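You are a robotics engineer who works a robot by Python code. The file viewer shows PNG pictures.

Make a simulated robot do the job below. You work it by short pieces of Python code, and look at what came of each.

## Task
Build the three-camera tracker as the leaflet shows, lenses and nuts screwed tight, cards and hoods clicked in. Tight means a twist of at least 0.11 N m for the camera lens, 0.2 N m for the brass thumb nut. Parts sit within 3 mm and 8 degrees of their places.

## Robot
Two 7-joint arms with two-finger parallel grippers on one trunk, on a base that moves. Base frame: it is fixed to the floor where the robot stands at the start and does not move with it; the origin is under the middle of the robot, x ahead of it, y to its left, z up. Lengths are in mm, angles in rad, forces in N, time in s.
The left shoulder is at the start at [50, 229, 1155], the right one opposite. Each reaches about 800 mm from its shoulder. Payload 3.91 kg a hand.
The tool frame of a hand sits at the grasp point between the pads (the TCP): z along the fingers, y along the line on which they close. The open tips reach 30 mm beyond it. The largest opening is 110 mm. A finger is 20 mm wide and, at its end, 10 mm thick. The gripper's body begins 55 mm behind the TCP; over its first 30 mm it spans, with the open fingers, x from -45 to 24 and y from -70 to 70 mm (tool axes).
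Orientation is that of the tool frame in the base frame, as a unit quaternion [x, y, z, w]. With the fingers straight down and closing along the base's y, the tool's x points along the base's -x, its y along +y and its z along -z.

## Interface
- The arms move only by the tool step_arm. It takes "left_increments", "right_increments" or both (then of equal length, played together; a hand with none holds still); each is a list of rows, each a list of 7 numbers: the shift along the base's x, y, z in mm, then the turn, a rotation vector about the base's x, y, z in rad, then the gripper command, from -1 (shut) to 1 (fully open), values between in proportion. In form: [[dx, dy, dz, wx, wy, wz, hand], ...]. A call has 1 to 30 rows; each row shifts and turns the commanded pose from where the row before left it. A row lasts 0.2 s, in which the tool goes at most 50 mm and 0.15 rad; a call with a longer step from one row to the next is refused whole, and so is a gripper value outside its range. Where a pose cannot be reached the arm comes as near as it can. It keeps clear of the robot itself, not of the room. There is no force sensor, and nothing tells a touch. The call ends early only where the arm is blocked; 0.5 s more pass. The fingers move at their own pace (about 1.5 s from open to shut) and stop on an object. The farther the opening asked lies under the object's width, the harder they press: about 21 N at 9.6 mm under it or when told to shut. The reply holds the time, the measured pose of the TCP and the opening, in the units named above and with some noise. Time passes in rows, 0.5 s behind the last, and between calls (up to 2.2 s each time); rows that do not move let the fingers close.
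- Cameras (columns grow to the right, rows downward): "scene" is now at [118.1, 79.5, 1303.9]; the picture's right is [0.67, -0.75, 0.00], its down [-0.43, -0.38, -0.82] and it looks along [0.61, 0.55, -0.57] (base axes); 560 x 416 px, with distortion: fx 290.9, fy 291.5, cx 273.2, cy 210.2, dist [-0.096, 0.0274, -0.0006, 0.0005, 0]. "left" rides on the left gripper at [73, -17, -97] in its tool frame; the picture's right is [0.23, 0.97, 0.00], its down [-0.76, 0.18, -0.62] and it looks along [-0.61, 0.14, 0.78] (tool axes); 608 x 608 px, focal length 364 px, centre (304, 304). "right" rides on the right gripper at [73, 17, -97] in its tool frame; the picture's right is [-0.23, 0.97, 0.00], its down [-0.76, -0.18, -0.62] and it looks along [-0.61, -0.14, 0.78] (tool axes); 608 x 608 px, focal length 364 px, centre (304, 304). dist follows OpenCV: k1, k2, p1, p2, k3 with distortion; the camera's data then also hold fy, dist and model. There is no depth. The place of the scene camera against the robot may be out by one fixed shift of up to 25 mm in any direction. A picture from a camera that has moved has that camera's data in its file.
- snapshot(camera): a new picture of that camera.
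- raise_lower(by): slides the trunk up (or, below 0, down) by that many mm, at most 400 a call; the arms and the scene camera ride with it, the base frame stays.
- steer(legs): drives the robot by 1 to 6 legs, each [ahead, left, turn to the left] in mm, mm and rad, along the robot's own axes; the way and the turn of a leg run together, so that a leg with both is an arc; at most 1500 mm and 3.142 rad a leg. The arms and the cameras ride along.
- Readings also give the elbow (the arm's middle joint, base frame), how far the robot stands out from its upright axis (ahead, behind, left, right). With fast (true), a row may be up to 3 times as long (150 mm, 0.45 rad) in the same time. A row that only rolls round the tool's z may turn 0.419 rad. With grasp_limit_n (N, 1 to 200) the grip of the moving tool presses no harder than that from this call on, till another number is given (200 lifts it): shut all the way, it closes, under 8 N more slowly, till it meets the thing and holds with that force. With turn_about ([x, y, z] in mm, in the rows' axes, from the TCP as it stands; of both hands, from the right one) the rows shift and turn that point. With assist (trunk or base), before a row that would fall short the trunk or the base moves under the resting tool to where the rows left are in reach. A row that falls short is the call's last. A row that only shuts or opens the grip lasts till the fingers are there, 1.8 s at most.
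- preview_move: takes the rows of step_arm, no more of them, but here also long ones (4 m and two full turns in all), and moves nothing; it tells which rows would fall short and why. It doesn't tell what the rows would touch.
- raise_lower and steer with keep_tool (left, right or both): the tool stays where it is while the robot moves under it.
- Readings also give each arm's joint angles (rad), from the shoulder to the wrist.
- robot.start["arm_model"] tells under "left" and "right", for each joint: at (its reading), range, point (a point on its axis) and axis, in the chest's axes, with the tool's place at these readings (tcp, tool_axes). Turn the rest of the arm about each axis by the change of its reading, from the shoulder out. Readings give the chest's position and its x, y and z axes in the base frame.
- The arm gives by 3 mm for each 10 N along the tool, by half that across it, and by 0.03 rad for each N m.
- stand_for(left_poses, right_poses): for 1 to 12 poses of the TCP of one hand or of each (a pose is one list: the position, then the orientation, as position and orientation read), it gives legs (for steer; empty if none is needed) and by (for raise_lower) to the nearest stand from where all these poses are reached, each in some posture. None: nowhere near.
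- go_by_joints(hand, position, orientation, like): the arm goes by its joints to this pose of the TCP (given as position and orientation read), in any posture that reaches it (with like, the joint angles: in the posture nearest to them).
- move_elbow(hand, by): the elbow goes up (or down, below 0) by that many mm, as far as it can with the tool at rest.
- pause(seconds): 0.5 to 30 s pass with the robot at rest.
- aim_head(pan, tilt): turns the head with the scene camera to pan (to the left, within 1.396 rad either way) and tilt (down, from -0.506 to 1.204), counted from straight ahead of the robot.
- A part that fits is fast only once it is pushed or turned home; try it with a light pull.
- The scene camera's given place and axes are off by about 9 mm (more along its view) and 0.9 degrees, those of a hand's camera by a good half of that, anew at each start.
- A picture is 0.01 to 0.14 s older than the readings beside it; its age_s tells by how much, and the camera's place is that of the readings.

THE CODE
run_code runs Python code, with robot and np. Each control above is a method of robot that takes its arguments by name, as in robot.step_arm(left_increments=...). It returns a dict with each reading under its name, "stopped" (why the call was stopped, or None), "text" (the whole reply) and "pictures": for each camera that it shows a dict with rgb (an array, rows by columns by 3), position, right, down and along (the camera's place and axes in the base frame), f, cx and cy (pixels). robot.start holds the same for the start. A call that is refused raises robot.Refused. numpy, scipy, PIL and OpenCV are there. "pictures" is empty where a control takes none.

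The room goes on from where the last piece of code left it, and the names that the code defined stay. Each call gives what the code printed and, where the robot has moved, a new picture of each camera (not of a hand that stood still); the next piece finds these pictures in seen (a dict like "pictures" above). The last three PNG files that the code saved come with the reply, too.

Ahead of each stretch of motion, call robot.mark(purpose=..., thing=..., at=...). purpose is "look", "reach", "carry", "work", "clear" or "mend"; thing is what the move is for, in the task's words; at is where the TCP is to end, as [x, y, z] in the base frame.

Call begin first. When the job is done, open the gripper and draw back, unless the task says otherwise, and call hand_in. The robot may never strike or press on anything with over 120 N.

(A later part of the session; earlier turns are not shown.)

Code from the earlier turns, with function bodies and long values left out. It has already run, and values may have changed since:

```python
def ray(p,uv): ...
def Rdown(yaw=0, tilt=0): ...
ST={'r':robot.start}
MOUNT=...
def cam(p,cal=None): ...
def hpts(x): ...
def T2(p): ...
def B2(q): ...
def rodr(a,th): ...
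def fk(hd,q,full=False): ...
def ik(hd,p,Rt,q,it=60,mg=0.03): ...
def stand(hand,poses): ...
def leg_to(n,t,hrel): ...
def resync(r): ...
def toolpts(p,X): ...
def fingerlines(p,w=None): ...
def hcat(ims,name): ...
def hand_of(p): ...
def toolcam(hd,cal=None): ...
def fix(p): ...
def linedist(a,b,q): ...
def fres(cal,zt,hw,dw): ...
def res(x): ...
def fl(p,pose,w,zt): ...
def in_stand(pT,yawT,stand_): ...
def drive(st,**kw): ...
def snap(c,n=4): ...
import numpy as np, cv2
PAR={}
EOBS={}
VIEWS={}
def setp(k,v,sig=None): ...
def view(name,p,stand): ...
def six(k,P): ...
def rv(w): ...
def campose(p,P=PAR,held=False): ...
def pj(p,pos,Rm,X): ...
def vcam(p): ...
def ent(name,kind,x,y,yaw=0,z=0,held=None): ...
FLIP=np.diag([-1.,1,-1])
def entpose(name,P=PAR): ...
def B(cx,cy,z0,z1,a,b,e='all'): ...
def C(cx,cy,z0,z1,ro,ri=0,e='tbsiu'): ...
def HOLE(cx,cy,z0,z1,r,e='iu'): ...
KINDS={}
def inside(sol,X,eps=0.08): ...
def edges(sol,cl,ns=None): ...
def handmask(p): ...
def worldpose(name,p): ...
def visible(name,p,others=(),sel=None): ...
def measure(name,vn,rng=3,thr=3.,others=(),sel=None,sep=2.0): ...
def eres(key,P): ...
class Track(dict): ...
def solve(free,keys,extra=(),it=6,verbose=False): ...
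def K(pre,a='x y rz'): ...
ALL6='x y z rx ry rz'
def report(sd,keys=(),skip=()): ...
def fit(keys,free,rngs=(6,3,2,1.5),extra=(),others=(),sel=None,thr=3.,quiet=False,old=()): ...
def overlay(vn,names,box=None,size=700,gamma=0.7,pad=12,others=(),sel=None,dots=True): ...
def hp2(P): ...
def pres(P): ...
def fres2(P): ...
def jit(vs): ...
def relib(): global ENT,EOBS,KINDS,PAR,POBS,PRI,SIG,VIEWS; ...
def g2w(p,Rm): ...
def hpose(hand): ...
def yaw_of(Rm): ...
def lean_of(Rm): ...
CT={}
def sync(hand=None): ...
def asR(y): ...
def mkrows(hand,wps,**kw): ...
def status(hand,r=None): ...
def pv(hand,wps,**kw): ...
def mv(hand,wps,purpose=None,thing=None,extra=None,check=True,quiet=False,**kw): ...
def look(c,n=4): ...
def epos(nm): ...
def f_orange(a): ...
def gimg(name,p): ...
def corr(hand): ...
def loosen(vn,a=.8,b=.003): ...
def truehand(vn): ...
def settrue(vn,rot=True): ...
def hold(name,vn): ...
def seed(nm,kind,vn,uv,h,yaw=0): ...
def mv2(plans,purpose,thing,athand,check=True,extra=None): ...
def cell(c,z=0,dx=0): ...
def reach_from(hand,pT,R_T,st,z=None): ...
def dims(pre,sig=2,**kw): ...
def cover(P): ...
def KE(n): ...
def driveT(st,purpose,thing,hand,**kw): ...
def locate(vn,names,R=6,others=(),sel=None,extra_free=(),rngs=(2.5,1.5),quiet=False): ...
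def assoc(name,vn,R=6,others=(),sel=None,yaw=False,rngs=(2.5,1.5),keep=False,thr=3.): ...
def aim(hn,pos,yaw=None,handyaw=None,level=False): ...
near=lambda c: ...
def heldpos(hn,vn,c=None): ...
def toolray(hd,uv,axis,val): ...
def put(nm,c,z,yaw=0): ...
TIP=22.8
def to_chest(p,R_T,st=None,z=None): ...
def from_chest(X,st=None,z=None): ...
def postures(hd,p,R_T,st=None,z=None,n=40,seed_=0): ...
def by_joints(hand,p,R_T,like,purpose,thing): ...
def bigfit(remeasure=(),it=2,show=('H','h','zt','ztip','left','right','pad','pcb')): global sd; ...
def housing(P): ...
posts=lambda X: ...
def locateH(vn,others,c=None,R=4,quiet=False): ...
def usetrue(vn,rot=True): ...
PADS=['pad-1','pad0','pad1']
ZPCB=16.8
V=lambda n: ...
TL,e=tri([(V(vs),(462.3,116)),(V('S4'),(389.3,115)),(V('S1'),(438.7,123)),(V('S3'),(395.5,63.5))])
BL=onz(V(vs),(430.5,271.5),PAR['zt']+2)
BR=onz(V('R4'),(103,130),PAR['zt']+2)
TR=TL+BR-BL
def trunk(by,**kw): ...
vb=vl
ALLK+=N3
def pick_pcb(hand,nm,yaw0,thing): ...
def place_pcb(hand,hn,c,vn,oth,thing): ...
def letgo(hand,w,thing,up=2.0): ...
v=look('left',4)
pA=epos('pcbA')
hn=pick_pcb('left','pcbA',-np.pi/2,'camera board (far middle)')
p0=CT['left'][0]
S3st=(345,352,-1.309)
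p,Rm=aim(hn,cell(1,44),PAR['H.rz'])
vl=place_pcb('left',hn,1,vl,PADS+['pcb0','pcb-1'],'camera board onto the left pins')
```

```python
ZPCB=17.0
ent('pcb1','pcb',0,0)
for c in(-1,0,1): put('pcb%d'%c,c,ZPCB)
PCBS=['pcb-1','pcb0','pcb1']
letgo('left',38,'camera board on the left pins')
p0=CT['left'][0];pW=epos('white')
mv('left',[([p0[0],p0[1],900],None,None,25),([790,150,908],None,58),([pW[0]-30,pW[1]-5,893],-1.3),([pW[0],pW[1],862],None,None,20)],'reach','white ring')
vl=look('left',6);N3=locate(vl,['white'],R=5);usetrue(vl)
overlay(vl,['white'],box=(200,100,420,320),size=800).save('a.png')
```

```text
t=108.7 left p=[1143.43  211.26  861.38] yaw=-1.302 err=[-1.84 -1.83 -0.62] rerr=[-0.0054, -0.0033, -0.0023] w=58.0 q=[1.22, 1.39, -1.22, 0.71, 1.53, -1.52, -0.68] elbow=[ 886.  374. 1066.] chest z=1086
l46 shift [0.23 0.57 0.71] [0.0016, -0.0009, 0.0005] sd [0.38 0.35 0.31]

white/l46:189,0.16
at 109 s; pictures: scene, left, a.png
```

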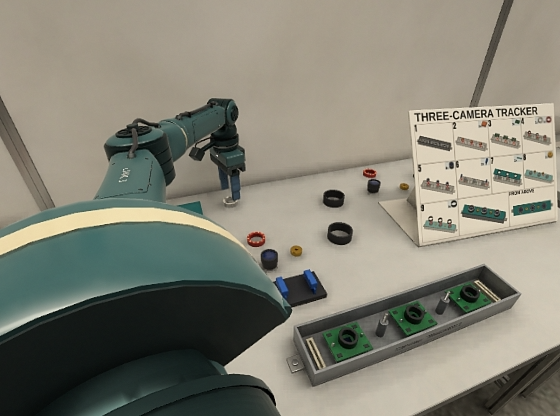

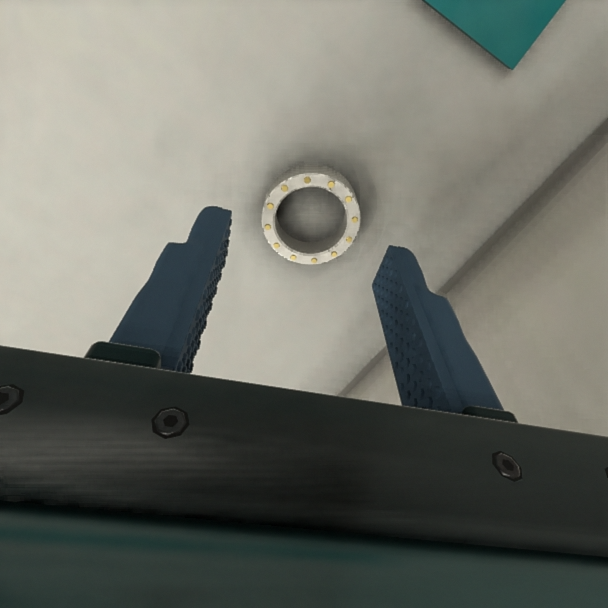

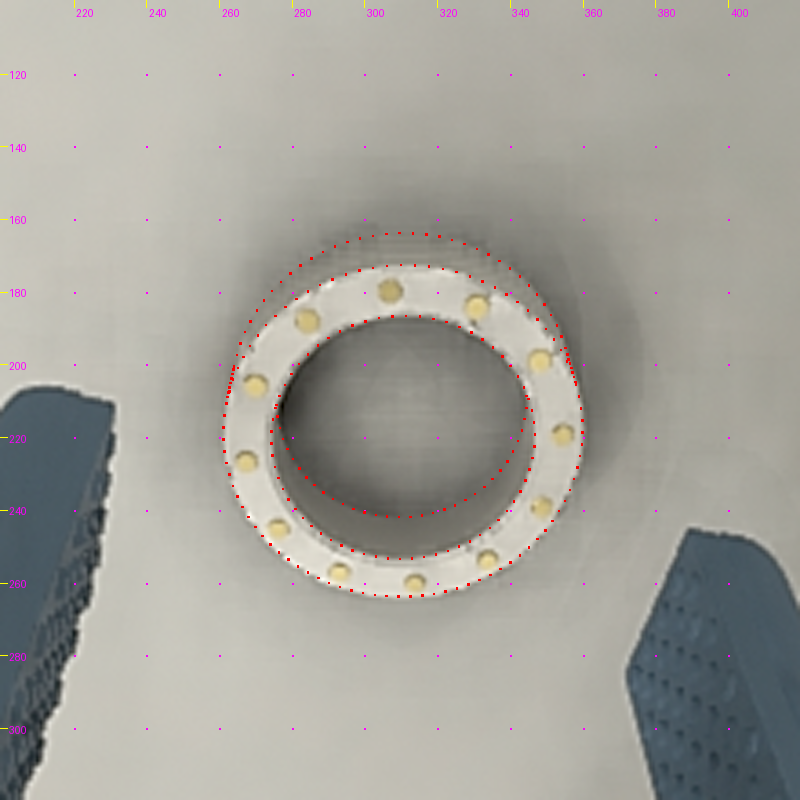

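```python
def pick_round(hand,nm,ztip,w,thing,extra=None,also=()):
    pB=epos(nm)
    mv(hand,[([pB[0],pB[1],PAR['zt']+TIP+ztip],Rdown(yaw_of(CT[hand][1])),None,10)],'reach',thing,quiet=True)
    mv(hand,[(None,None,w)],'work','grip the '+thing,extra=extra)
    vg=look(hand,6);locate(vg,[nm]+list(also),R=3,extra_free=K(nm,'x y') if also else ());hn=hold(nm,vg);PAR[hn+'.rx']=PAR[hn+'.ry']=0;usetrue(vg,False);return hn,vg
hn,vg=pick_round('left','white',2.5,34,'white ring')
p0=CT['left'][0];p,Rm=aim(hn,cell(0,46),handyaw=-np.pi/2)
mv('left',[([p0[0]-2,p0[1],868],None,None,25),([p0[0]-70,p0[1]-30,898],None),([p[0]+15,p[1]+5,898],Rm),(p,None,None,15)],'carry','white ring to the middle mount')
vl=look('left',6);print(assoc(hn,vl,R=1,keep=True))
def locate_cell(vn,c,hn,oth,R=5,quiet=False):
    o=([hn] if hn else [])+oth
    locateH(vn,o,None,R=R,quiet=quiet);nm='pcb%d'%c;oo=['H']+[x for x in o if x!=nm]
    a=assoc(nm,vn,R=1.2,yaw=True,others=oo,keep=True)
    if a is not None and not quiet: o_,Rh=entpose('H');print(nm,'at',(epos(nm)-cell(c))@Rh,'n',len(EOBS[(nm,vn)]['i']),'res %.2f'%np.median(np.abs(eres((nm,vn),PAR))))
def rel(hn,vn,nm):
    o,Rm=worldpose(hn,VIEWS[vn]);q=o-epos(nm);print(hn,'from',nm,q,'lean',np.round(Rm[:2,2],3).tolist());return q
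locate_cell(vl,0,hn,PADS+PCBS);rel(hn,vl,'pcb0')
overlay(vl,['H',hn,'pcb0'],box=(190,0,440,400),size=1200,others=[hn,'H']+PADS+PCBS).save('a.png')
```

```text
t=110.8 left p=[1146.43  213.65  832.71] yaw=-1.306 err=[ 1.16  0.56 -0.12] rerr=[0.0007, 0.0042, -0.004] w=40.7 q=[1.15, 1.35, -1.23, 0.64, 1.57, -1.46, -0.72] elbow=[ 888.  362. 1057.] chest z=1086
l47 shift [-0.92 -1.16  0.22] [-0.0008, 0.0007, -0.0013] sd [0.33 0.28 0.29]

white/l47:179,0.24
whiteh [-0.696, 0.223, -25.428, 0.005, -0.001, 1.307]
t=114.4 left p=[667.91  -1.16 877.98] yaw=-1.571 err=[ 0.14  1.82 -0.97] rerr=[0.0059, -0.0008, -0.0003] w=40.8 q=[1.3, 0.91, -1.28, 1.94, 1.45, -1.7, 0.74] elbow=[ 855.  224. 1036.] chest z=1083
[ -1.29  -0.04 -25.43   0.     0.     1.31]
l48 shift [-0.64  0.35  0.44] [0.0001, -0.0024, 0.0002] sd [0.22 0.22 0.17] res 0.32
pcb0 at [ 0.32  0.17 17.  ] n 105 res 0.19
whiteh from pcb0 [-0.76  2.76 28.51] lean [-0.003, -0.006]
at 114 s; pictures: scene, left, a.png
```

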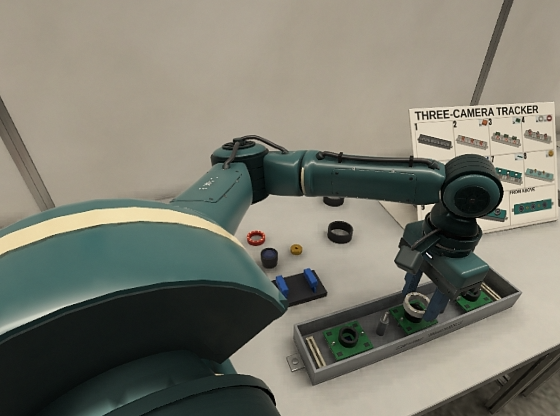

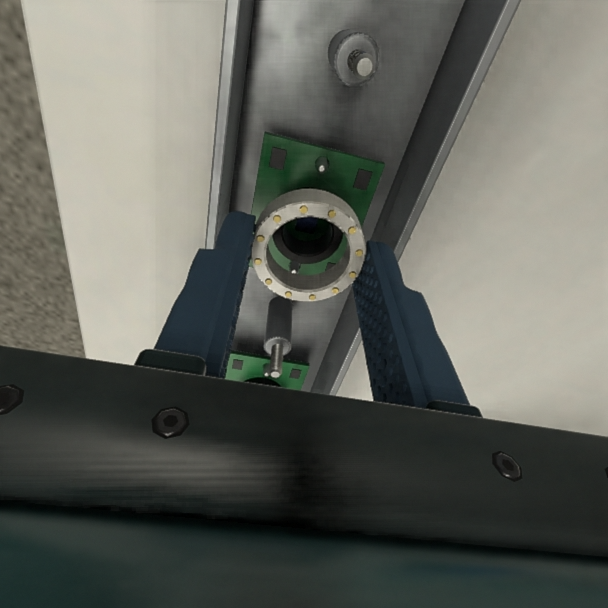

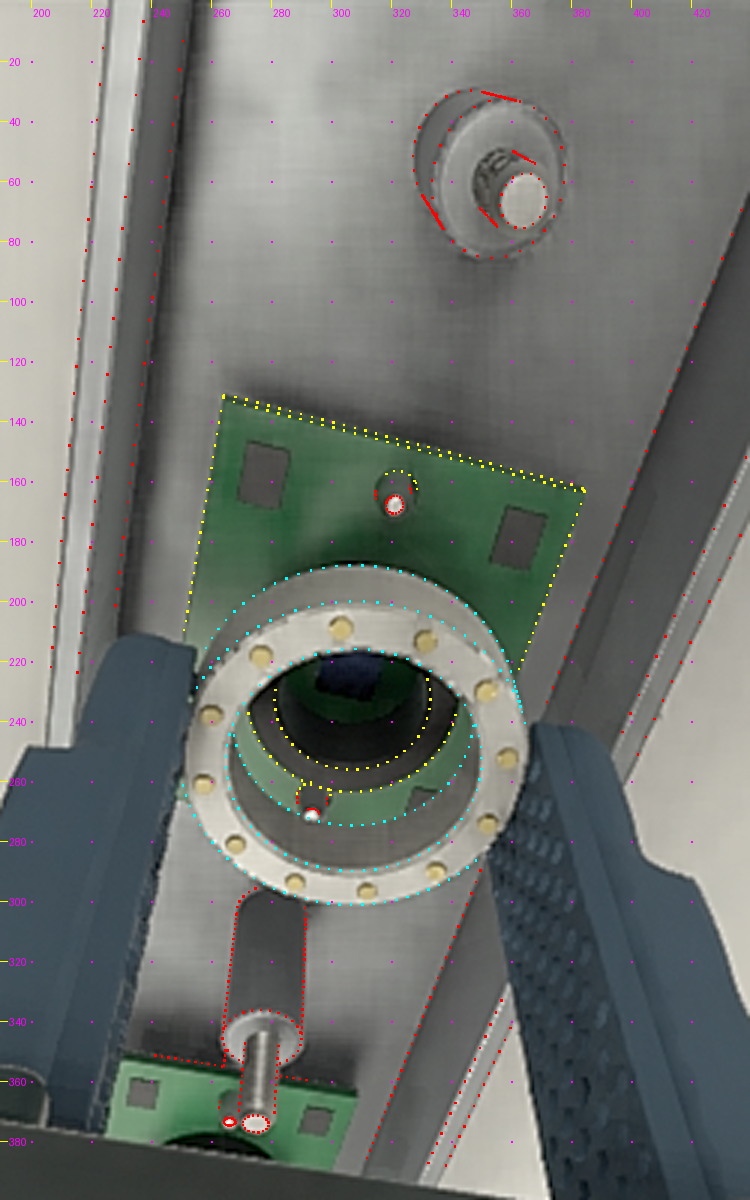

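```python
def place_ring(hand,hn,c,vn,oth,thing,Rh=None,zend=None):
    nm='pcb%d'%c;zend=PAR['pcb.h']-1.3
    def tgt(z):
        if Rh is None: return aim(hn,epos(nm)+[0,0,z],handyaw=-np.pi/2 if hand=='left' else np.pi/2)
        return epos(nm)+[0,0,z]-Rh.apply(FLIP@six(hn,PAR)[:3]),Rh
    usetrue(vn);p,Rm=tgt(PAR['pcb.H']+1.5)
    mv(hand,[(p+[0,0,5],Rm,None,6),(p,Rm,None,4)],'carry',thing,ease=False,quiet=True)
    v1=look(hand,6);locate_cell(v1,c,hn,oth,R=3);q=rel(hn,v1,nm)
    if np.hypot(q[0],q[1])>1.5: overlay(v1,['H',hn,nm],box=(200,0,440,380),size=1000,others=[hn,'H']+oth).save('a.png');raise RuntimeError('off')
    usetrue(v1,False);p,Rm=tgt(PAR['pcb.H']-3)
    mv(hand,[(p+[0,0,3.8],Rm,None,3),(p,Rm,None,2)],'carry',thing,ease=False,quiet=True)
    v2=look(hand,4);locate_cell(v2,c,hn,oth,R=2,quiet=True);q=rel(hn,v2,nm)
    if q[2]>PAR['pcb.H']-1.5: hcat([overlay(v,['H',hn,nm],box=(220,120,420,330),size=650,others=[hn,'H']+oth) for v in(v1,v2)],'a.png');raise RuntimeError('not entered')
    p,Rm=tgt(zend)
    mv(hand,[(p,Rm,None,4)],'carry',thing,ease=False)
    v3=look(hand,6);print(assoc(hn,v3,R=1));locate_cell(v3,c,hn,oth,R=2);rel(hn,v3,nm)
    hcat([overlay(v,['H',hn,nm],box=(220,120,420,330),size=650,others=[hn,'H']+oth) for v in(v1,v3)],'a.png');return v3
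sv=six(hn,PAR);fit([(hn,vl)],K(hn,'x y z rx ry'),rngs=(1.5,1.5))
for a,v_ in zip(ALL6.split(),sv): PAR[hn+'.'+a]=v_
vl=place_ring('left',hn,0,vl,PADS+PCBS,'white ring onto the middle mount')
```

```text
whiteh.x=-0.73(0.14) whiteh.y=0.06(0.07) whiteh.z=-26.52(0.22) whiteh.rx=-0.0193(0.0061) whiteh.ry=-0.0031(0.0055)
whiteh/l48:182,0.25
l49 shift [-0.7   0.89  0.78] [0.0018, -0.0042, -0.0013] sd [0.2  0.19 0.15] res 0.37
pcb0 at [ 0.36  0.41 17.  ] n 107 res 0.18
whiteh from pcb0 [ 0.29 -0.58 17.7 ] lean [-0.0, 0.002]
whiteh from pcb0 [-0.18  0.06 13.11] lean [0.0, 0.002]
t=117.5 left p=[667.64  -5.38 853.44] yaw=-1.569 err=[-0.57 -1.83  2.15] rerr=[-0.0036, 0.0013, 0.0015] w=40.8 q=[1.25, 0.9, -1.31, 1.93, 1.39, -1.65, 0.73] elbow=[ 852.  232. 1024.] chest z=1083
[ -1.22   0.06 -25.43   0.     0.     1.31]
l51 shift [-0.14  1.79  0.38] [0.0016, -0.004, -0.0009] sd [0.16 0.15 0.12] res 0.35
pcb0 at [ 0.25  0.05 17.  ] n 231 res 0.29
whiteh from pcb0 [-0.37  0.03  3.83] lean [-0.003, 0.002]
at 118 s; pictures: scene, left, a.png
```

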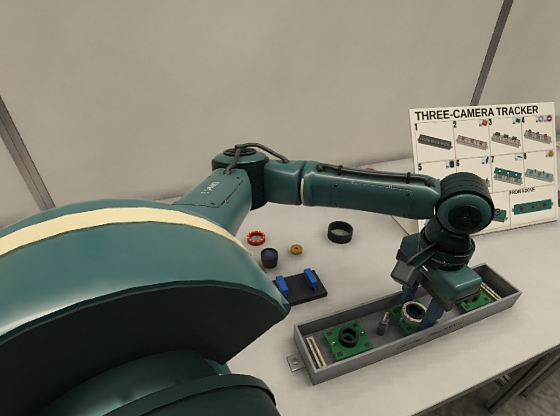

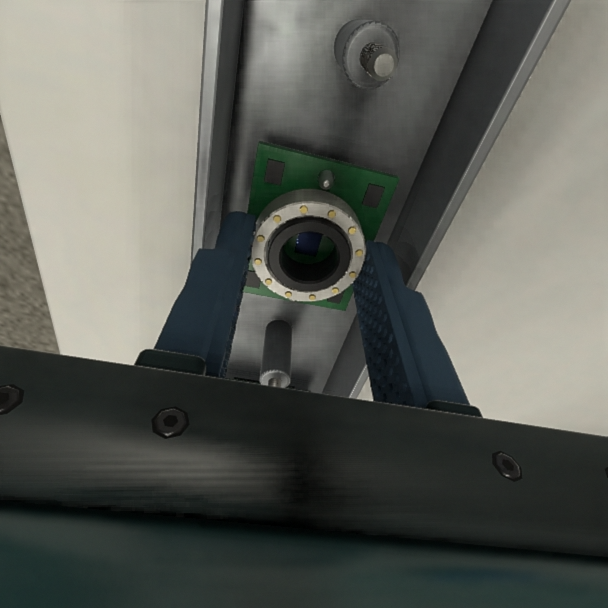

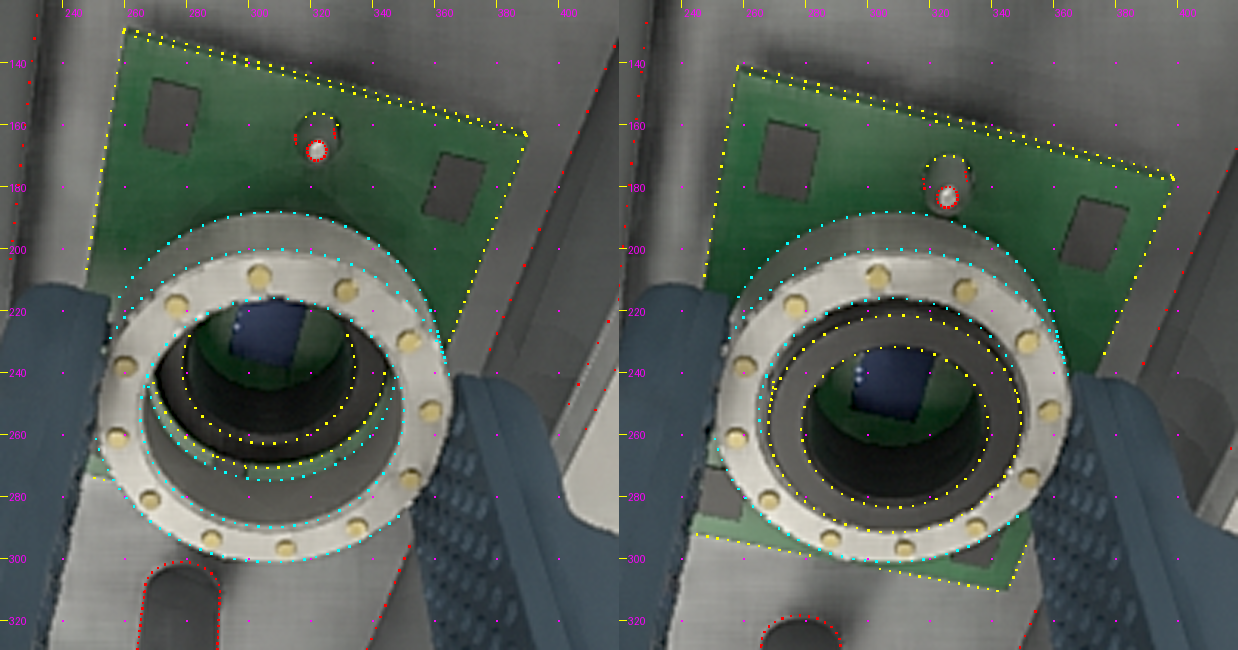

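```python
def after_ring(hand,c,oth):
    nm='ring%d'%c;ent(nm,'ring',0,0);put(nm,c,ZPCB+PAR['pcb.h'])
    v=look(hand,6);locate_cell(v,c,None,oth+[nm],R=2,quiet=True);fit([(nm,v)],K(nm,'x y z rx ry'),rngs=(2,1.5),others=['H','pcb%d'%c]);print('ring over board',epos(nm)-epos('pcb%d'%c))
    I=overlay(v,[nm,'pcb%d'%c],box=(220,120,420,330),size=600,others=[nm,'H','pcb%d'%c]);put(nm,c,ZPCB+PAR['pcb.h']);return I
letgo('left',47,'white ring on the middle board')
I1=after_ring('left',0,PADS+PCBS);RINGS=['ring0']
p0=CT['left'][0];pW=epos('redA')
mv('left',[([p0[0],p0[1],898],None,None,25),([p0[0]+90,p0[1]+55,903],None,58),([pW[0]-20,pW[1]-12,890],-1.45),([pW[0],pW[1],866],None,None,20)],'reach','red ring (near)')
vl=look('left',6);N3=locate(vl,['redA','lensB','nutA'],R=5,extra_free=K('redA','x y'));usetrue(vl)
hcat([I1,overlay(vl,['redA','lensB','nutA'],box=(0,60,420,400),size=800)],'a.png')
```

```text
ring0.x=668.06(0.08) ring0.y=-3.07(0.14) ring0.z=19.35(0.20) ring0.rx=-0.0202(0.0055) ring0.ry=0.0055(0.0074)
ring0/l52:139,0.44
ring over board [-0.15 -0.91  2.35]
t=121.2 left p=[967.33 186.04 864.43] yaw=-1.449 err=[-0.16 -2.48 -1.57] rerr=[-0.0008, 0.0009, 0.0013] w=57.8 q=[1.12, 1.74, -1.27, 1.72, 1.62, -1.41, -0.14] elbow=[ 869.  470. 1101.] chest z=1083
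l53 shift [-0.92  1.06  1.6 ] [0.0098, -0.0067, 0.008] sd [0.26 0.2  0.19]
redA.x=967.78(0.10) redA.y=189.22(0.13)
redA/l53:200,0.13 lensB/l53:107,0.43 nutA/l53:20,0.23
at 121 s; pictures: scene, left, a.png
```

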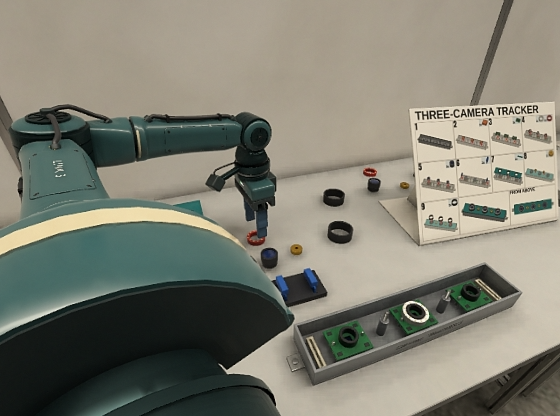

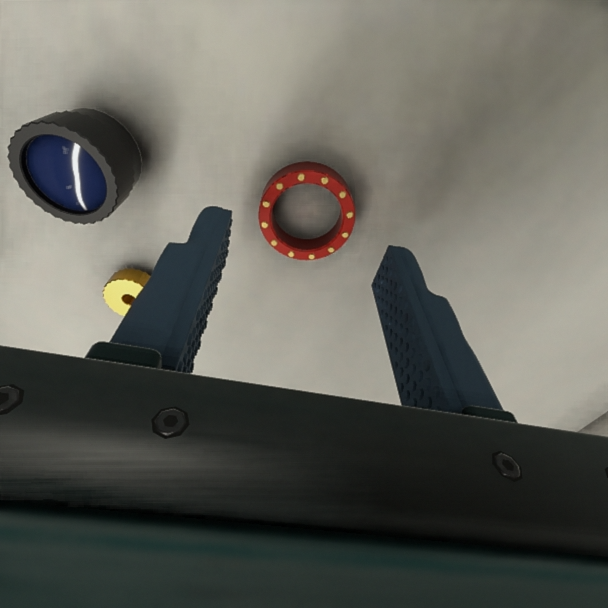

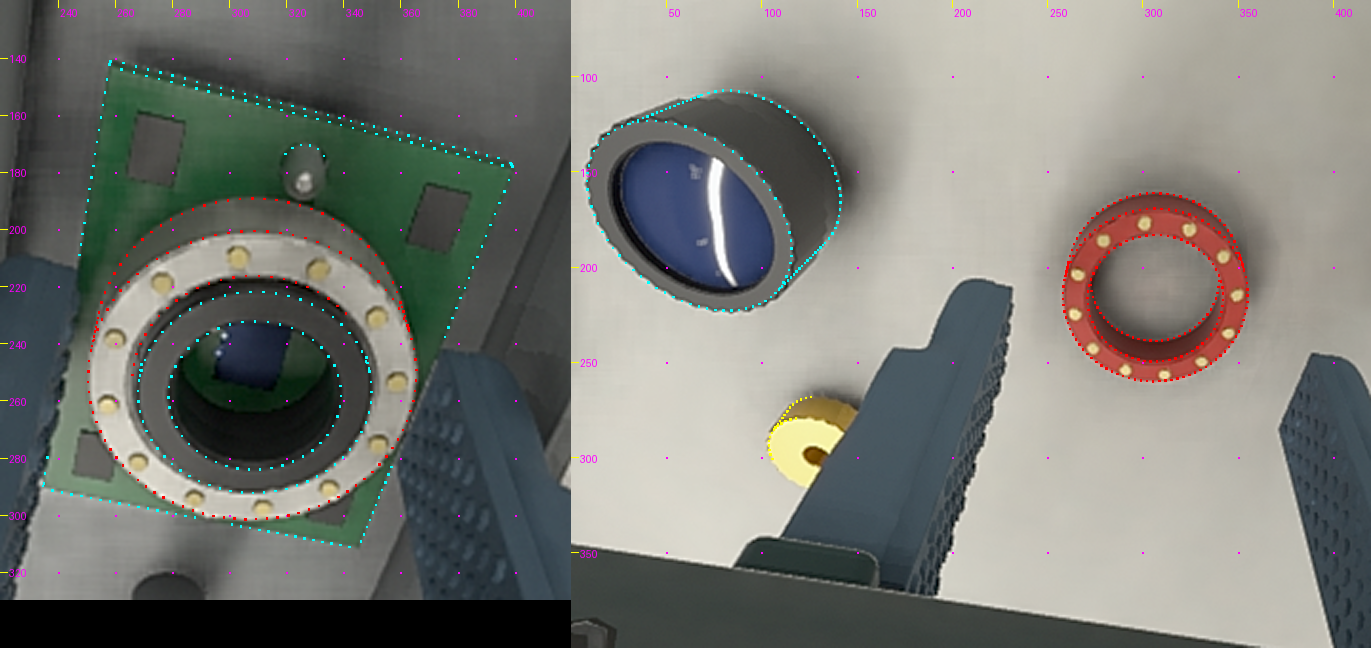

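```python
dims('lens',2,r=17,r2=15.5,z0=6,z1=17,h=33,ri=13,sr=10)
KINDS['lens']=lambda P:[C(0,0,P['lens.z1'],P['lens.h'],P['lens.r'],P['lens.ri'],'tsi'),C(0,0,P['lens.z0'],P['lens.h']-4,P['lens.r2'],0,'bs'),C(0,0,0,P['lens.z0'],P['lens.sr'],0,'bs')]
for k in K(vl,ALL6): PAR[k]=0
locate(vl,['redA'],R=3);vlens=vl
LK=[k for k in ALLK if k[0].startswith('lens')]+[('lensB',vl)]
for k in LK: assoc(*k,R=1.5)
sd=fit(LK,K('lens','r r2 z0 z1 h ri')+K('lensA','x y')+K('lensB','x y')+K('lensC','x y'),rngs=(2,1.5))
hcat([overlay(vl,['lensB'],size=700),overlay('l34',['lensC'],size=700)],'b.png')
usetrue(vl)
hn,vg=pick_round('left','redA',2.5,34,'red ring')
p0=CT['left'][0];p,Rm=aim(hn,cell(1,46),handyaw=-np.pi/2)
mv('left',[([p0[0],p0[1],875],None,None,25),([p0[0]-50,p0[1]-12,895],None),([p[0]+15,p[1]+3,895],Rm),(p,None,None,15)],'carry','red ring to the left mount')
vl=look('left',6);print(assoc(hn,vl,R=1,keep=True));fit([(hn,vl)],K(hn,'x y z'),rngs=(1.5,1.5))
locate_cell(vl,1,hn,PADS+PCBS+RINGS);rel(hn,vl,'pcb1')
overlay(vl,['H',hn,'pcb1'],box=(190,0,440,400),size=1000,others=[hn,'H']+PADS+PCBS).save('a.png')
```

```text
l53 shift [0.4  2.13 1.33] [0.0038, -0.0009, 0.0011] sd [0.4  0.36 0.3 ]

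redA/l53:202,0.15
lens.r=17.25(0.03) lens.r2=16.18(0.06) lens.z0=5.60(0.13) lens.z1=17.00(2.00) lens.h=32.45(0.06) lens.ri=13.73(0.03) lensA.x=628.66(0.09) lensA.y=309.39(0.08) lensB.x=880.69(0.04) lensB.y=183.82(0.04) lensC.x=1067.43(0.05) lensC.y=-191.09(0.08)
lensB/L2:148,0.17 lensB/S4:34,0.09 lensC/S4:28,0.07 lensC/S1:29,0.36 lensA/L0:117,0.15 lensA/S1:33,0.08 lensB/l5:148,0.20 lensA/s6:116,0.13 lensC/s6:23,0.09 lensC/l32:114,0.22 lensC/l34:175,0.22 lensB/l53:149,0.45
t=123.8 left p=[968.02 188.1  832.69] yaw=-1.447 err=[ 0.24 -1.11 -0.14] rerr=[-0.0093, 0.0028, 0.0006] w=41.2 q=[1.07, 1.72, -1.33, 1.71, 1.61, -1.3, -0.14] elbow=[ 871.  463. 1101.] chest z=1083
l54 shift [-0.29  0.45  0.74] [0.0016, 0.0004, -0.0001] sd [0.34 0.29 0.29]

redA/l54:188,0.20
redAh [-0.683, 0.257, -25.783, 0.004, 0.007, 1.447]
t=126.7 left p=[667.62 121.84 879.82] yaw=-1.573 err=[-0.62  0.02  0.52] rerr=[-0.0034, 0.0016, -0.0022] w=41.1 q=[1.21, 1.24, -1.25, 2.4, 1.48, -1.64, 0.88] elbow=[ 885.  330. 1052.] chest z=1086
[ -1.95  -0.47 -25.78   0.     0.     1.45]
redAh.x=-1.30(0.10) redAh.y=-0.29(0.04) redAh.z=-27.83(0.24)
redAh/l55:81,0.66
l55 shift [0.15 0.43 0.14] [0.0014, 0.0, 0.0006] sd [0.3  0.26 0.21] res 0.32
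pcb1 at [-0.14  0.18 17.  ] n 103 res 0.29
redAh from pcb1 [-0.88  0.99 27.51] lean [0.002, 0.002]
at 127 s; pictures: scene, left, b.png, a.png
```

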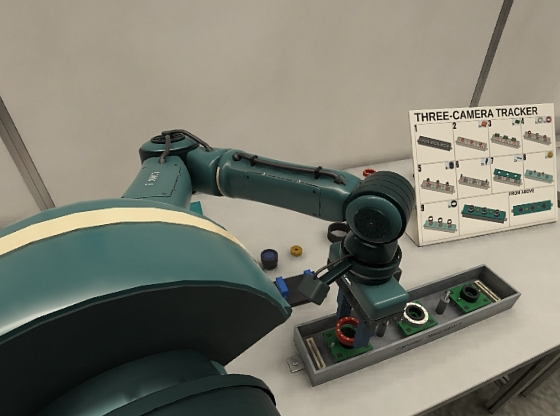

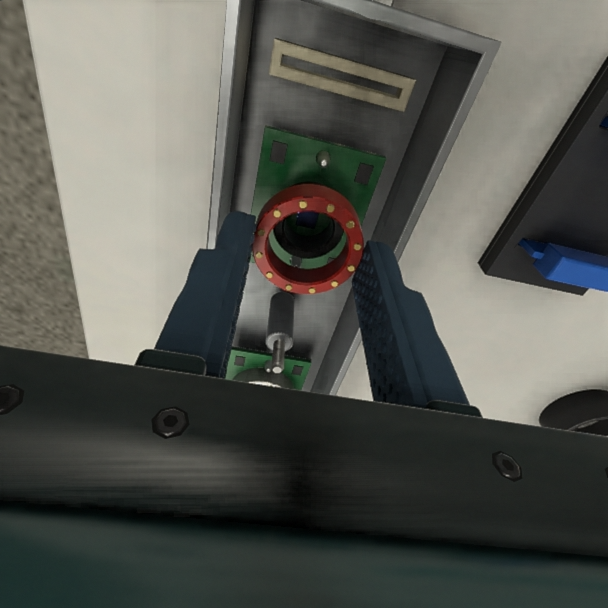

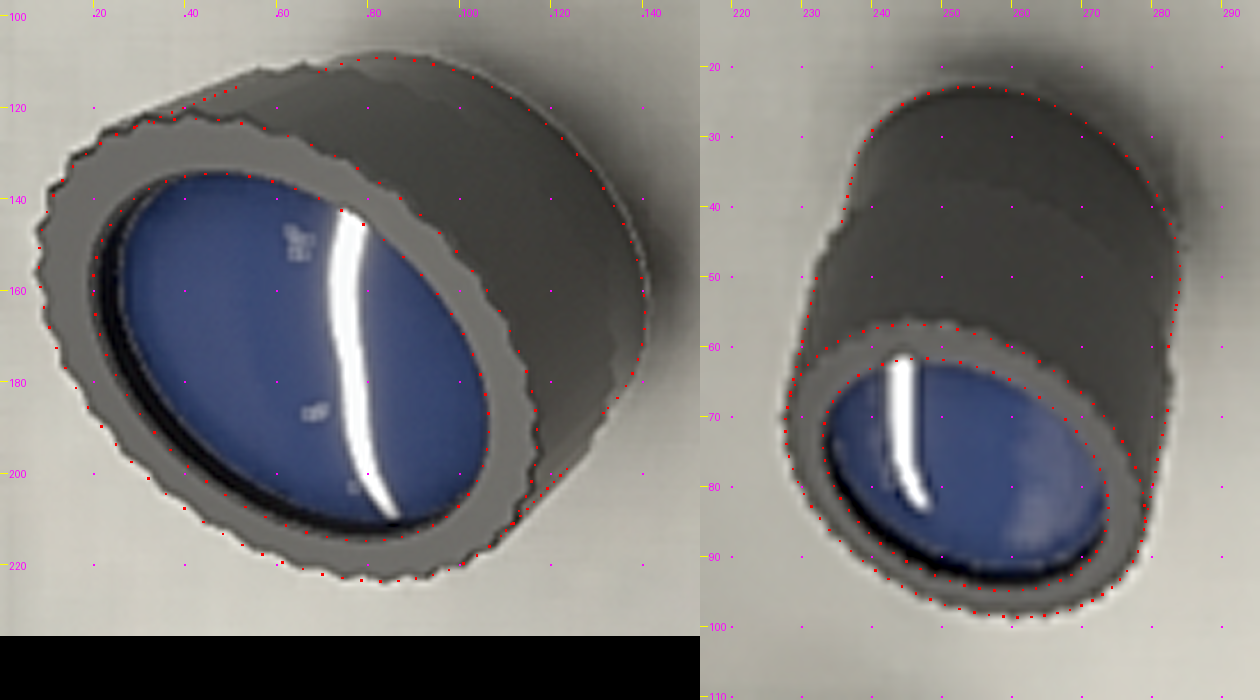

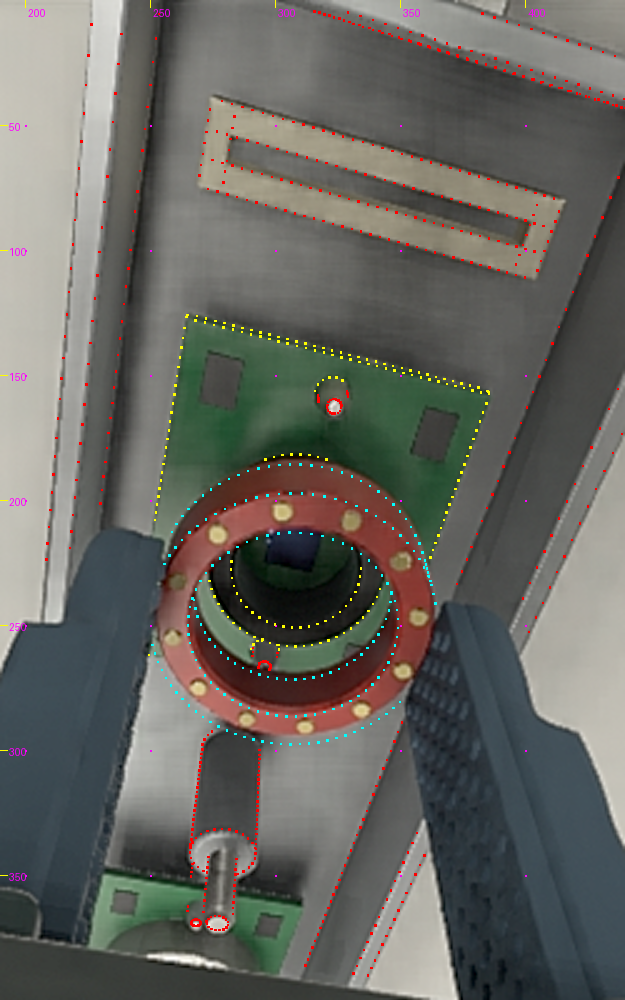

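```python
def refit_held(hn,vn,zs=(0,-1.5,-3,-4.5),R=3,tilt=False,thr=3.):
    sv={k:PAR[k] for k in K(hn,ALL6)};best=None
    for dz in zs:
        PAR.update(sv);PAR[hn+'.z']+=dz;assoc(hn,vn,R=R,keep=True,thr=thr)
        fit([(hn,vn)],K(hn,'x y z rx ry' if tilt else 'x y z'),rngs=(2,1.5),quiet=True,thr=thr);e=np.abs(eres((hn,vn),PAR));sc=np.exp(-(e/0.4)**2).sum()
        if best is None or sc>best[0]: best=(sc,{k:PAR[k] for k in sv},np.median(e),len(e))
    PAR.update(best[1]);print(hn,np.round(six(hn,PAR),3).tolist(),'res %.2f n %d'%best[2:])
refit_held(hn,vl);refit_held(hn,vl,zs=(0,),tilt=True)
hcat([overlay(vg,[hn],box=(230,160,390,320),size=750,dots=False),overlay(vl,[hn],box=(230,160,390,320),size=750)],'a.png')
```

```text
redAh [-0.689, 0.09, -31.29, 0.0, 0.0, 1.447] res 0.27 n 176
redAh [-0.66, 0.114, -31.347, 0.001, -0.0, 1.447] res 0.26 n 175
at 127 s; pictures: a.png
```

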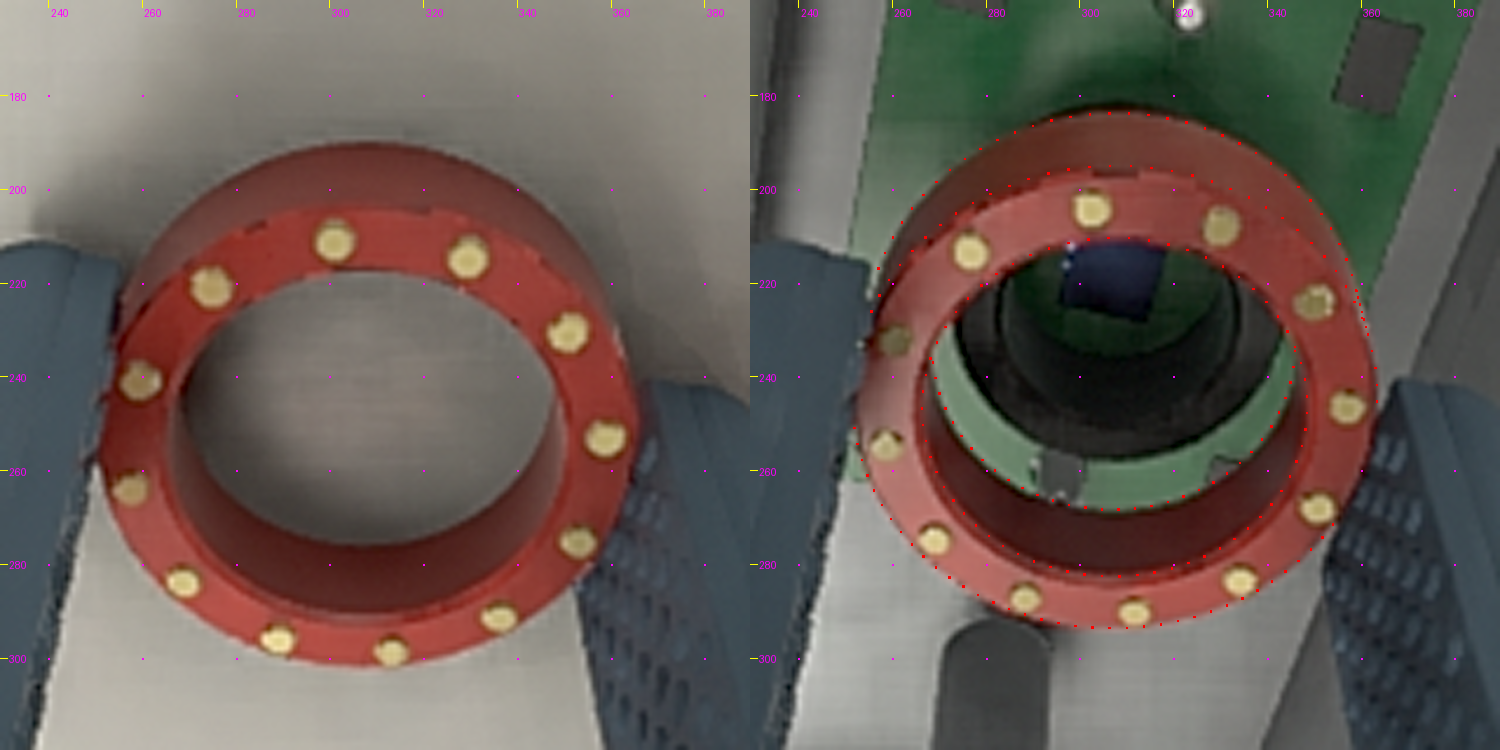

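```python
def place_ring(hand,hn,c,vn,oth,thing,Rh=None):
    nm='pcb%d'%c;zend=PAR['pcb.h']-1.3
    def tgt(z):
        if Rh is None: return aim(hn,epos(nm)+[0,0,z],handyaw=-np.pi/2 if hand=='left' else np.pi/2)
        return epos(nm)+[0,0,z]-Rh.apply(FLIP@six(hn,PAR)[:3]),Rh
    usetrue(vn);p,Rm=tgt(PAR['pcb.H']+1.5)
    mv(hand,[(p+[0,0,3],Rm,None,5),(p,Rm,None,3)],'carry',thing,ease=False,quiet=True)
    v1=look(hand,6);refit_held(hn,v1,zs=(0,-1.5),R=1.5);locate_cell(v1,c,hn,oth,R=3);q=rel(hn,v1,nm)
    if np.hypot(q[0],q[1])>1.5: overlay(v1,['H',hn,nm],box=(200,0,440,380),size=1000,others=[hn,'H']+oth).save('a.png');raise RuntimeError('off')
    usetrue(v1,False);p,Rm=tgt(PAR['pcb.H']-3)
    mv(hand,[(p+[0,0,3.8],Rm,None,3),(p,Rm,None,2)],'carry',thing,ease=False,quiet=True)
    v2=look(hand,4);refit_held(hn,v2,zs=(0,1.5),R=1.5);locate_cell(v2,c,hn,oth,R=2,quiet=True);q=rel(hn,v2,nm)
    if q[2]>PAR['pcb.H']-1.5: hcat([overlay(v,['H',hn,nm],box=(220,120,420,330),size=650,others=[hn,'H']+oth) for v in(v1,v2)],'a.png');raise RuntimeError('not entered')
    p,Rm=tgt(zend)
    mv(hand,[(p,Rm,None,4)],'carry',thing,ease=False)
    v3=look(hand,6);refit_held(hn,v3,zs=(0,1.5),R=1.5);locate_cell(v3,c,hn,oth,R=2);rel(hn,v3,nm)
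    hcat([overlay(v,['H',hn,nm],box=(220,120,420,330),size=650,others=[hn,'H']+oth) for v in(v1,v3)],'a.png');return v3
PAR[hn+'.rx']=PAR[hn+'.ry']=0
locate_cell(vl,1,hn,PADS+PCBS+RINGS);rel(hn,vl,'pcb1')
vl=place_ring('left',hn,1,vl,PADS+PCBS+RINGS,'red ring onto the left mount')
```

```text
l55 shift [0.14 0.42 0.13] [0.0014, -0.0, 0.0006] sd [0.3  0.26 0.21] res 0.32
pcb1 at [-0.15  0.2  17.  ] n 100 res 0.29
redAh from pcb1 [-0.48  0.32 23.98] lean [0.002, 0.002]
redAh [-0.696, 0.103, -31.334, 0.0, 0.0, 1.447] res 0.27 n 180
l56 shift [-0.02  0.73  1.02] [0.0001, -0.0009, 0.0003] sd [0.28 0.26 0.19] res 0.36
pcb1 at [-0.14  0.31 17.  ] n 108 res 0.23
redAh from pcb1 [ 0.53 -0.25 18.26] lean [0.003, 0.002]
redAh [-0.736, 0.146, -31.466, 0.0, 0.0, 1.447] res 0.32 n 173
redAh from pcb1 [-0.1   0.16 13.14] lean [0.001, 0.002]
t=129.3 left p=[666.45 120.95 857.98] yaw=-1.573 err=[-1.61 -1.06  0.65] rerr=[-0.003, 0.0022, -0.0026] w=41.1 q=[1.16, 1.24, -1.29, 2.39, 1.4, -1.59, 0.87] elbow=[ 885.  331. 1044.] chest z=1086
redAh [-1.203, -0.668, -29.659, 0.0, 0.0, 1.447] res 0.68 n 126
l58 shift [1.42 0.77 0.34] [0.0021, -0.0033, 0.0007] sd [0.26 0.22 0.19] res 0.34
pcb1 at [-0.16  0.44 17.  ] n 246 res 0.37
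redAh from pcb1 [-0.74  0.18  4.05] lean [-0.001, 0.001]
at 129 s; pictures: scene, left, a.png
```

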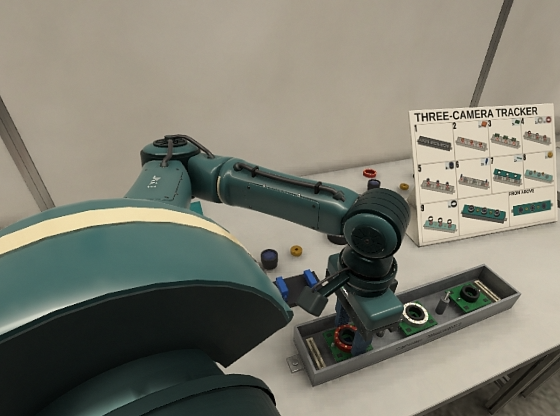

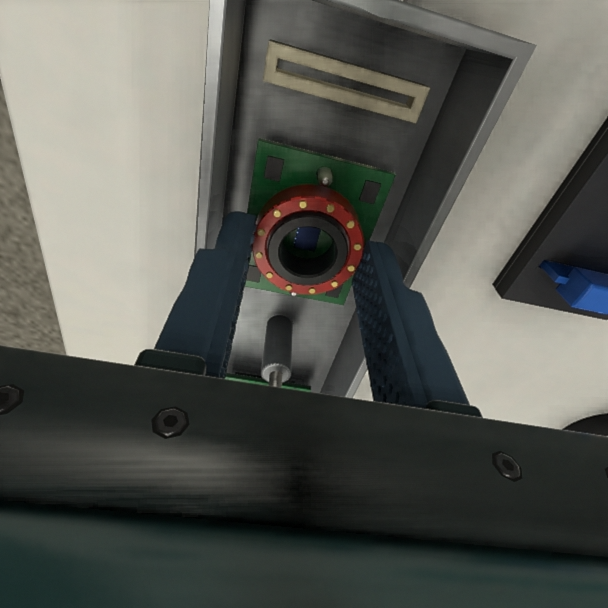

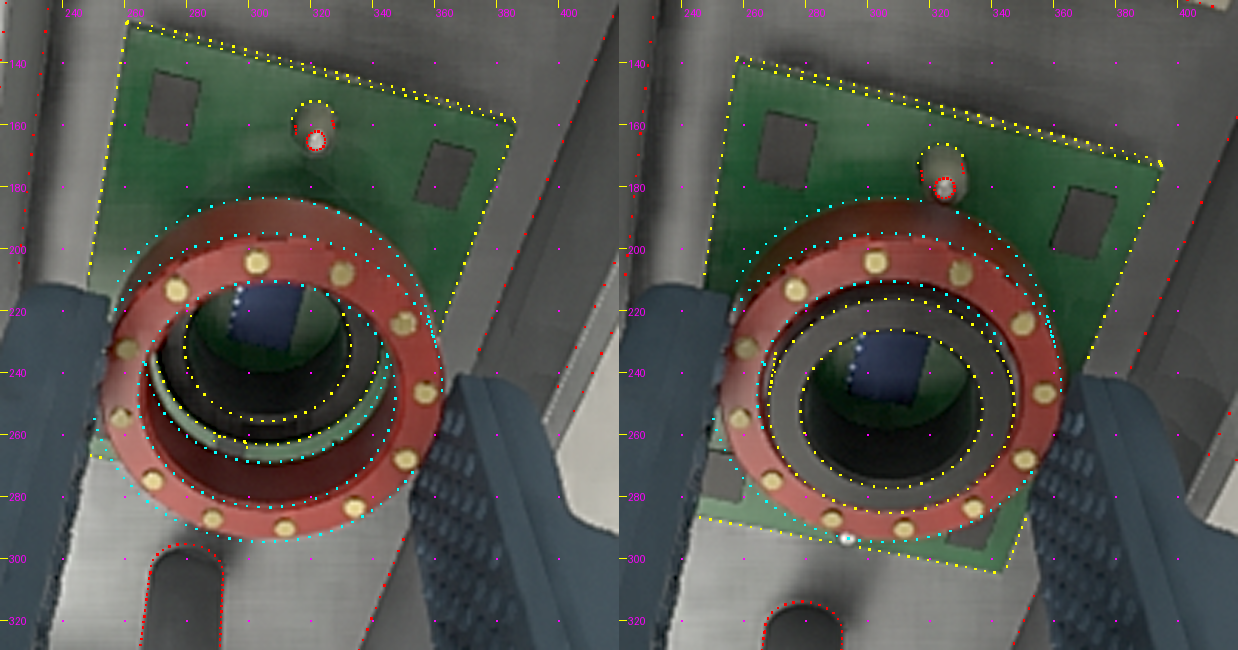

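```python
letgo('left',47,'red ring on the left board')
I1=after_ring('left',1,PADS+PCBS+RINGS);RINGS+=['ring1'];I1.save('a.png')
u=(BR-BL);u[2]=0;u/=np.linalg.norm(u)
def onplane(vn,uv,P0,nrm):
    o,d=ray(V(vn),uv);return o+d*((P0-o)@nrm)/(d@nrm)
r1b=np.array([992.5,-254,809.]);r2b=np.array([963.6,-508,809.])
r1t=onplane(vb,(3,307),r1b,u);r2t=onplane(vb,(99,331),r2b,u);print(r1t,r2t,onplane(vb,(100,184),r1b,u))
def quad(a,b,c,d,st=10):
    n1=int(np.linalg.norm(b-a)/st)+2;n2=int(np.linalg.norm(d-a)/st)+2;s,t=np.meshgrid(np.linspace(0,1,n1),np.linspace(0,1,n2));s=s.ravel()[:,None];t=t.ravel()[:,None]
    return (a*(1-s)+b*s)*(1-t)+(d*(1-s)+c*s)*t
w=np.array([-u[1],u[0],0.]);w*=np.sign(w[0])
LEAF=np.vstack([quad(BL,BR,TR,TL)]+[quad(b-w*165,b,t,t-w*8) for b,t in((r1b,r1t),(r2b,r2t))])
from scipy.spatial import cKDTree
LT=cKDTree(LEAF)
def body_pts(hd,q,st=None,z=None,w=60):
    p,Rt,pts,axs=fk(hd,q,True);out=[]
    for s in np.linspace(0,1,10): out.append((pts[1]+(pts[3]-pts[1])*s,60,'upper'))
    for s in np.linspace(0,1,14): out.append((pts[3]+(pts[5]-pts[3])*s,58 if s<.2 else 46,'fore'))
    out.append((pts[5],55,'wrist'))
    for zz in(-160,-130): out.append((p+Rt@[0,0,zz],45,'neck'))
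    for xx in(-28,8):
        for yy in(-35,0,35):
            for zz in(-72,-98): out.append((p+Rt@[xx,yy,zz],20,'body'))
    for yy in(-w/2-10,w/2+10):
        for zz in(-55,-30,-5,12): out.append((p+Rt@[0,yy,zz],12,'finger'))
    out.append((p+Rt@(MOUNT[hd][0]-MOUNT[hd][1][:,2]*14),28,'camera'))
    return from_chest(np.array([o[0] for o in out]),st,z),np.array([o[1] for o in out]),[o[2] for o in out]
def clearance(hd,q,st=None,z=None,w=60):
    X,r_,nm=body_pts(hd,q,st,z,w);d=LT.query(X)[0]-r_;i=d.argmin();wall=(1228-X[:,0]-r_).min();j=[k for k in range(len(nm)) if nm[k]!='finger'];low=(X[j,2]-r_[j]-PAR['zt'])
    return '%s %.0f wall %.0f low %s %.0f'%(nm[i],d[i],wall,nm[j[low.argmin()]],low.min())
qn=ST['r']['left_joint angles']
for t0 in(20,55,90):
  st=(345,t0,-1.309)
  for nm,zz,yw,tl in(('redB',8,-1.05,0.45),('redB',8,-1.2,0.55),('lensC',22,-1.4,0.0),('lensC',22,-1.4,0.35),('nutB',6,-1.65,0.75),('hoodC',12,-1.45,0.85)):
    Rm=Rdown(yw,tl);p=epos(nm)+[0,0,zz]-Rm.apply([0,0,17]);pc,Rc=to_chest(p,Rm,st,1086)
    q,e=ik('left',pc,Rc,[1.25,1.3,-1.3,0.8,1.55,-1.4,-0.7],it=150)
    print(t0,nm,yw,tl,q,'e %.3f'%e,np.round(from_chest(fk('left',q,True)[2][3],st,1086)),clearance('left',q,st,1086))
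```

```text
ring1.x=668.60(0.08) ring1.y=121.85(0.18) ring1.z=18.66(0.25) ring1.rx=-0.0291(0.0067) ring1.ry=0.0291(0.0075)
ring1/l59:133,0.57
ring over board [ 0.29 -0.92  1.66]
[ 931.1  -246.66 1013.44] [ 902.6  -500.71 1012.49] [ 966.47 -250.89  911.07]
20 redB -1.05 0.45 [ 1.11  1.32 -1.24  0.78  1.73 -0.99 -0.36] e 0.000 [ 887.   22. 1049.] fore 59 wall 20 low camera 57
20 redB -1.2 0.55 [ 1.03  1.35 -1.2   0.78  1.92 -0.91 -0.62] e 0.000 [ 888.   35. 1048.] fore 77 wall 17 low camera 44
20 lensC -1.4 0.0 [ 1.22  1.42 -1.31  1.12  1.56 -1.47 -0.4 ] e 0.000 [ 889.   49. 1068.] fore 23 wall 101 low body 91
20 lensC -1.4 0.35 [ 1.06  1.65 -1.32  1.34  1.83 -1.02 -0.47] e 0.000 [ 879.  112. 1092.] wrist 52 wall 107 low body 83
20 nutB -1.65 0.75 [ 0.92  1.48 -1.26  1.16  2.34 -0.74 -1.08] e 0.000 [ 886.   70. 1061.] finger 21 wall 110 low camera 14
20 hoodC -1.45 0.85 [ 1.    1.14 -1.09  0.79  2.07 -0.71 -0.88] e 0.000 [ 877.  -21. 1016.] fore 10 wall 86 low camera 5
55 redB -1.05 0.45 [ 1.18  1.19 -1.23  0.63  1.67 -1.02 -0.38] e 0.000 [ 883.   17. 1042.] fore 58 wall 20 low camera 57
55 redB -1.2 0.55 [ 1.1   1.23 -1.18  0.65  1.84 -0.95 -0.62] e 0.000 [ 884.   33. 1039.] fore 77 wall 17 low camera 44
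55 lensC -1.4 0.0 [ 1.26  1.31 -1.32  1.    1.53 -1.49 -0.4 ] e 0.000 [ 888.   49. 1061.] fore 23 wall 101 low body 91
55 lensC -1.4 0.35 [ 1.09  1.55 -1.28  1.27  1.76 -1.06 -0.43] e 0.000 [ 885.  120. 1079.] wrist 52 wall 107 low body 83
55 nutB -1.65 0.75 [ 0.94  1.37 -1.19  1.07  2.22 -0.78 -1.01] e 0.000 [ 887.   77. 1044.] finger 21 wall 110 low camera 14
55 hoodC -1.45 0.85 [ 1.09  0.99 -1.06  0.59  2.   -0.77 -0.92] e 0.000 [ 864.  -31. 1009.] fore 2 wall 86 low camera 5
90 redB -1.05 0.45 [ 1.27  1.01 -1.22  0.37  1.63 -1.05 -0.47] e 0.000 [ 868.   -2. 1039.] fore 47 wall 20 low camera 57
90 redB -1.2 0.55 [ 1.2   1.08 -1.17  0.44  1.77 -0.99 -0.67] e 0.000 [ 875.   20. 1033.] fore 71 wall 17 low camera 44
90 lensC -1.4 0.0 [ 1.31  1.18 -1.32  0.86  1.49 -1.51 -0.42] e 0.000 [ 883.   46. 1055.] fore 23 wall 101 low body 91
90 lensC -1.4 0.35 [ 1.13  1.44 -1.26  1.18  1.7  -1.11 -0.4 ] e 0.000 [ 888.  125. 1066.] wrist 52 wall 107 low body 83
90 nutB -1.65 0.75 [ 0.99  1.25 -1.15  0.96  2.12 -0.83 -0.97] e 0.000 [ 884.   79. 1029.] finger 21 wall 110 low camera 14
90 hoodC -1.45 0.85 [ 1.23  0.75 -0.98  0.18  1.94 -0.85 -1.11] e 0.010 [ 831.  -67. 1018.] fore -24 wall 88 low camera 5
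at 130 s; pictures: scene, left, a.png
```

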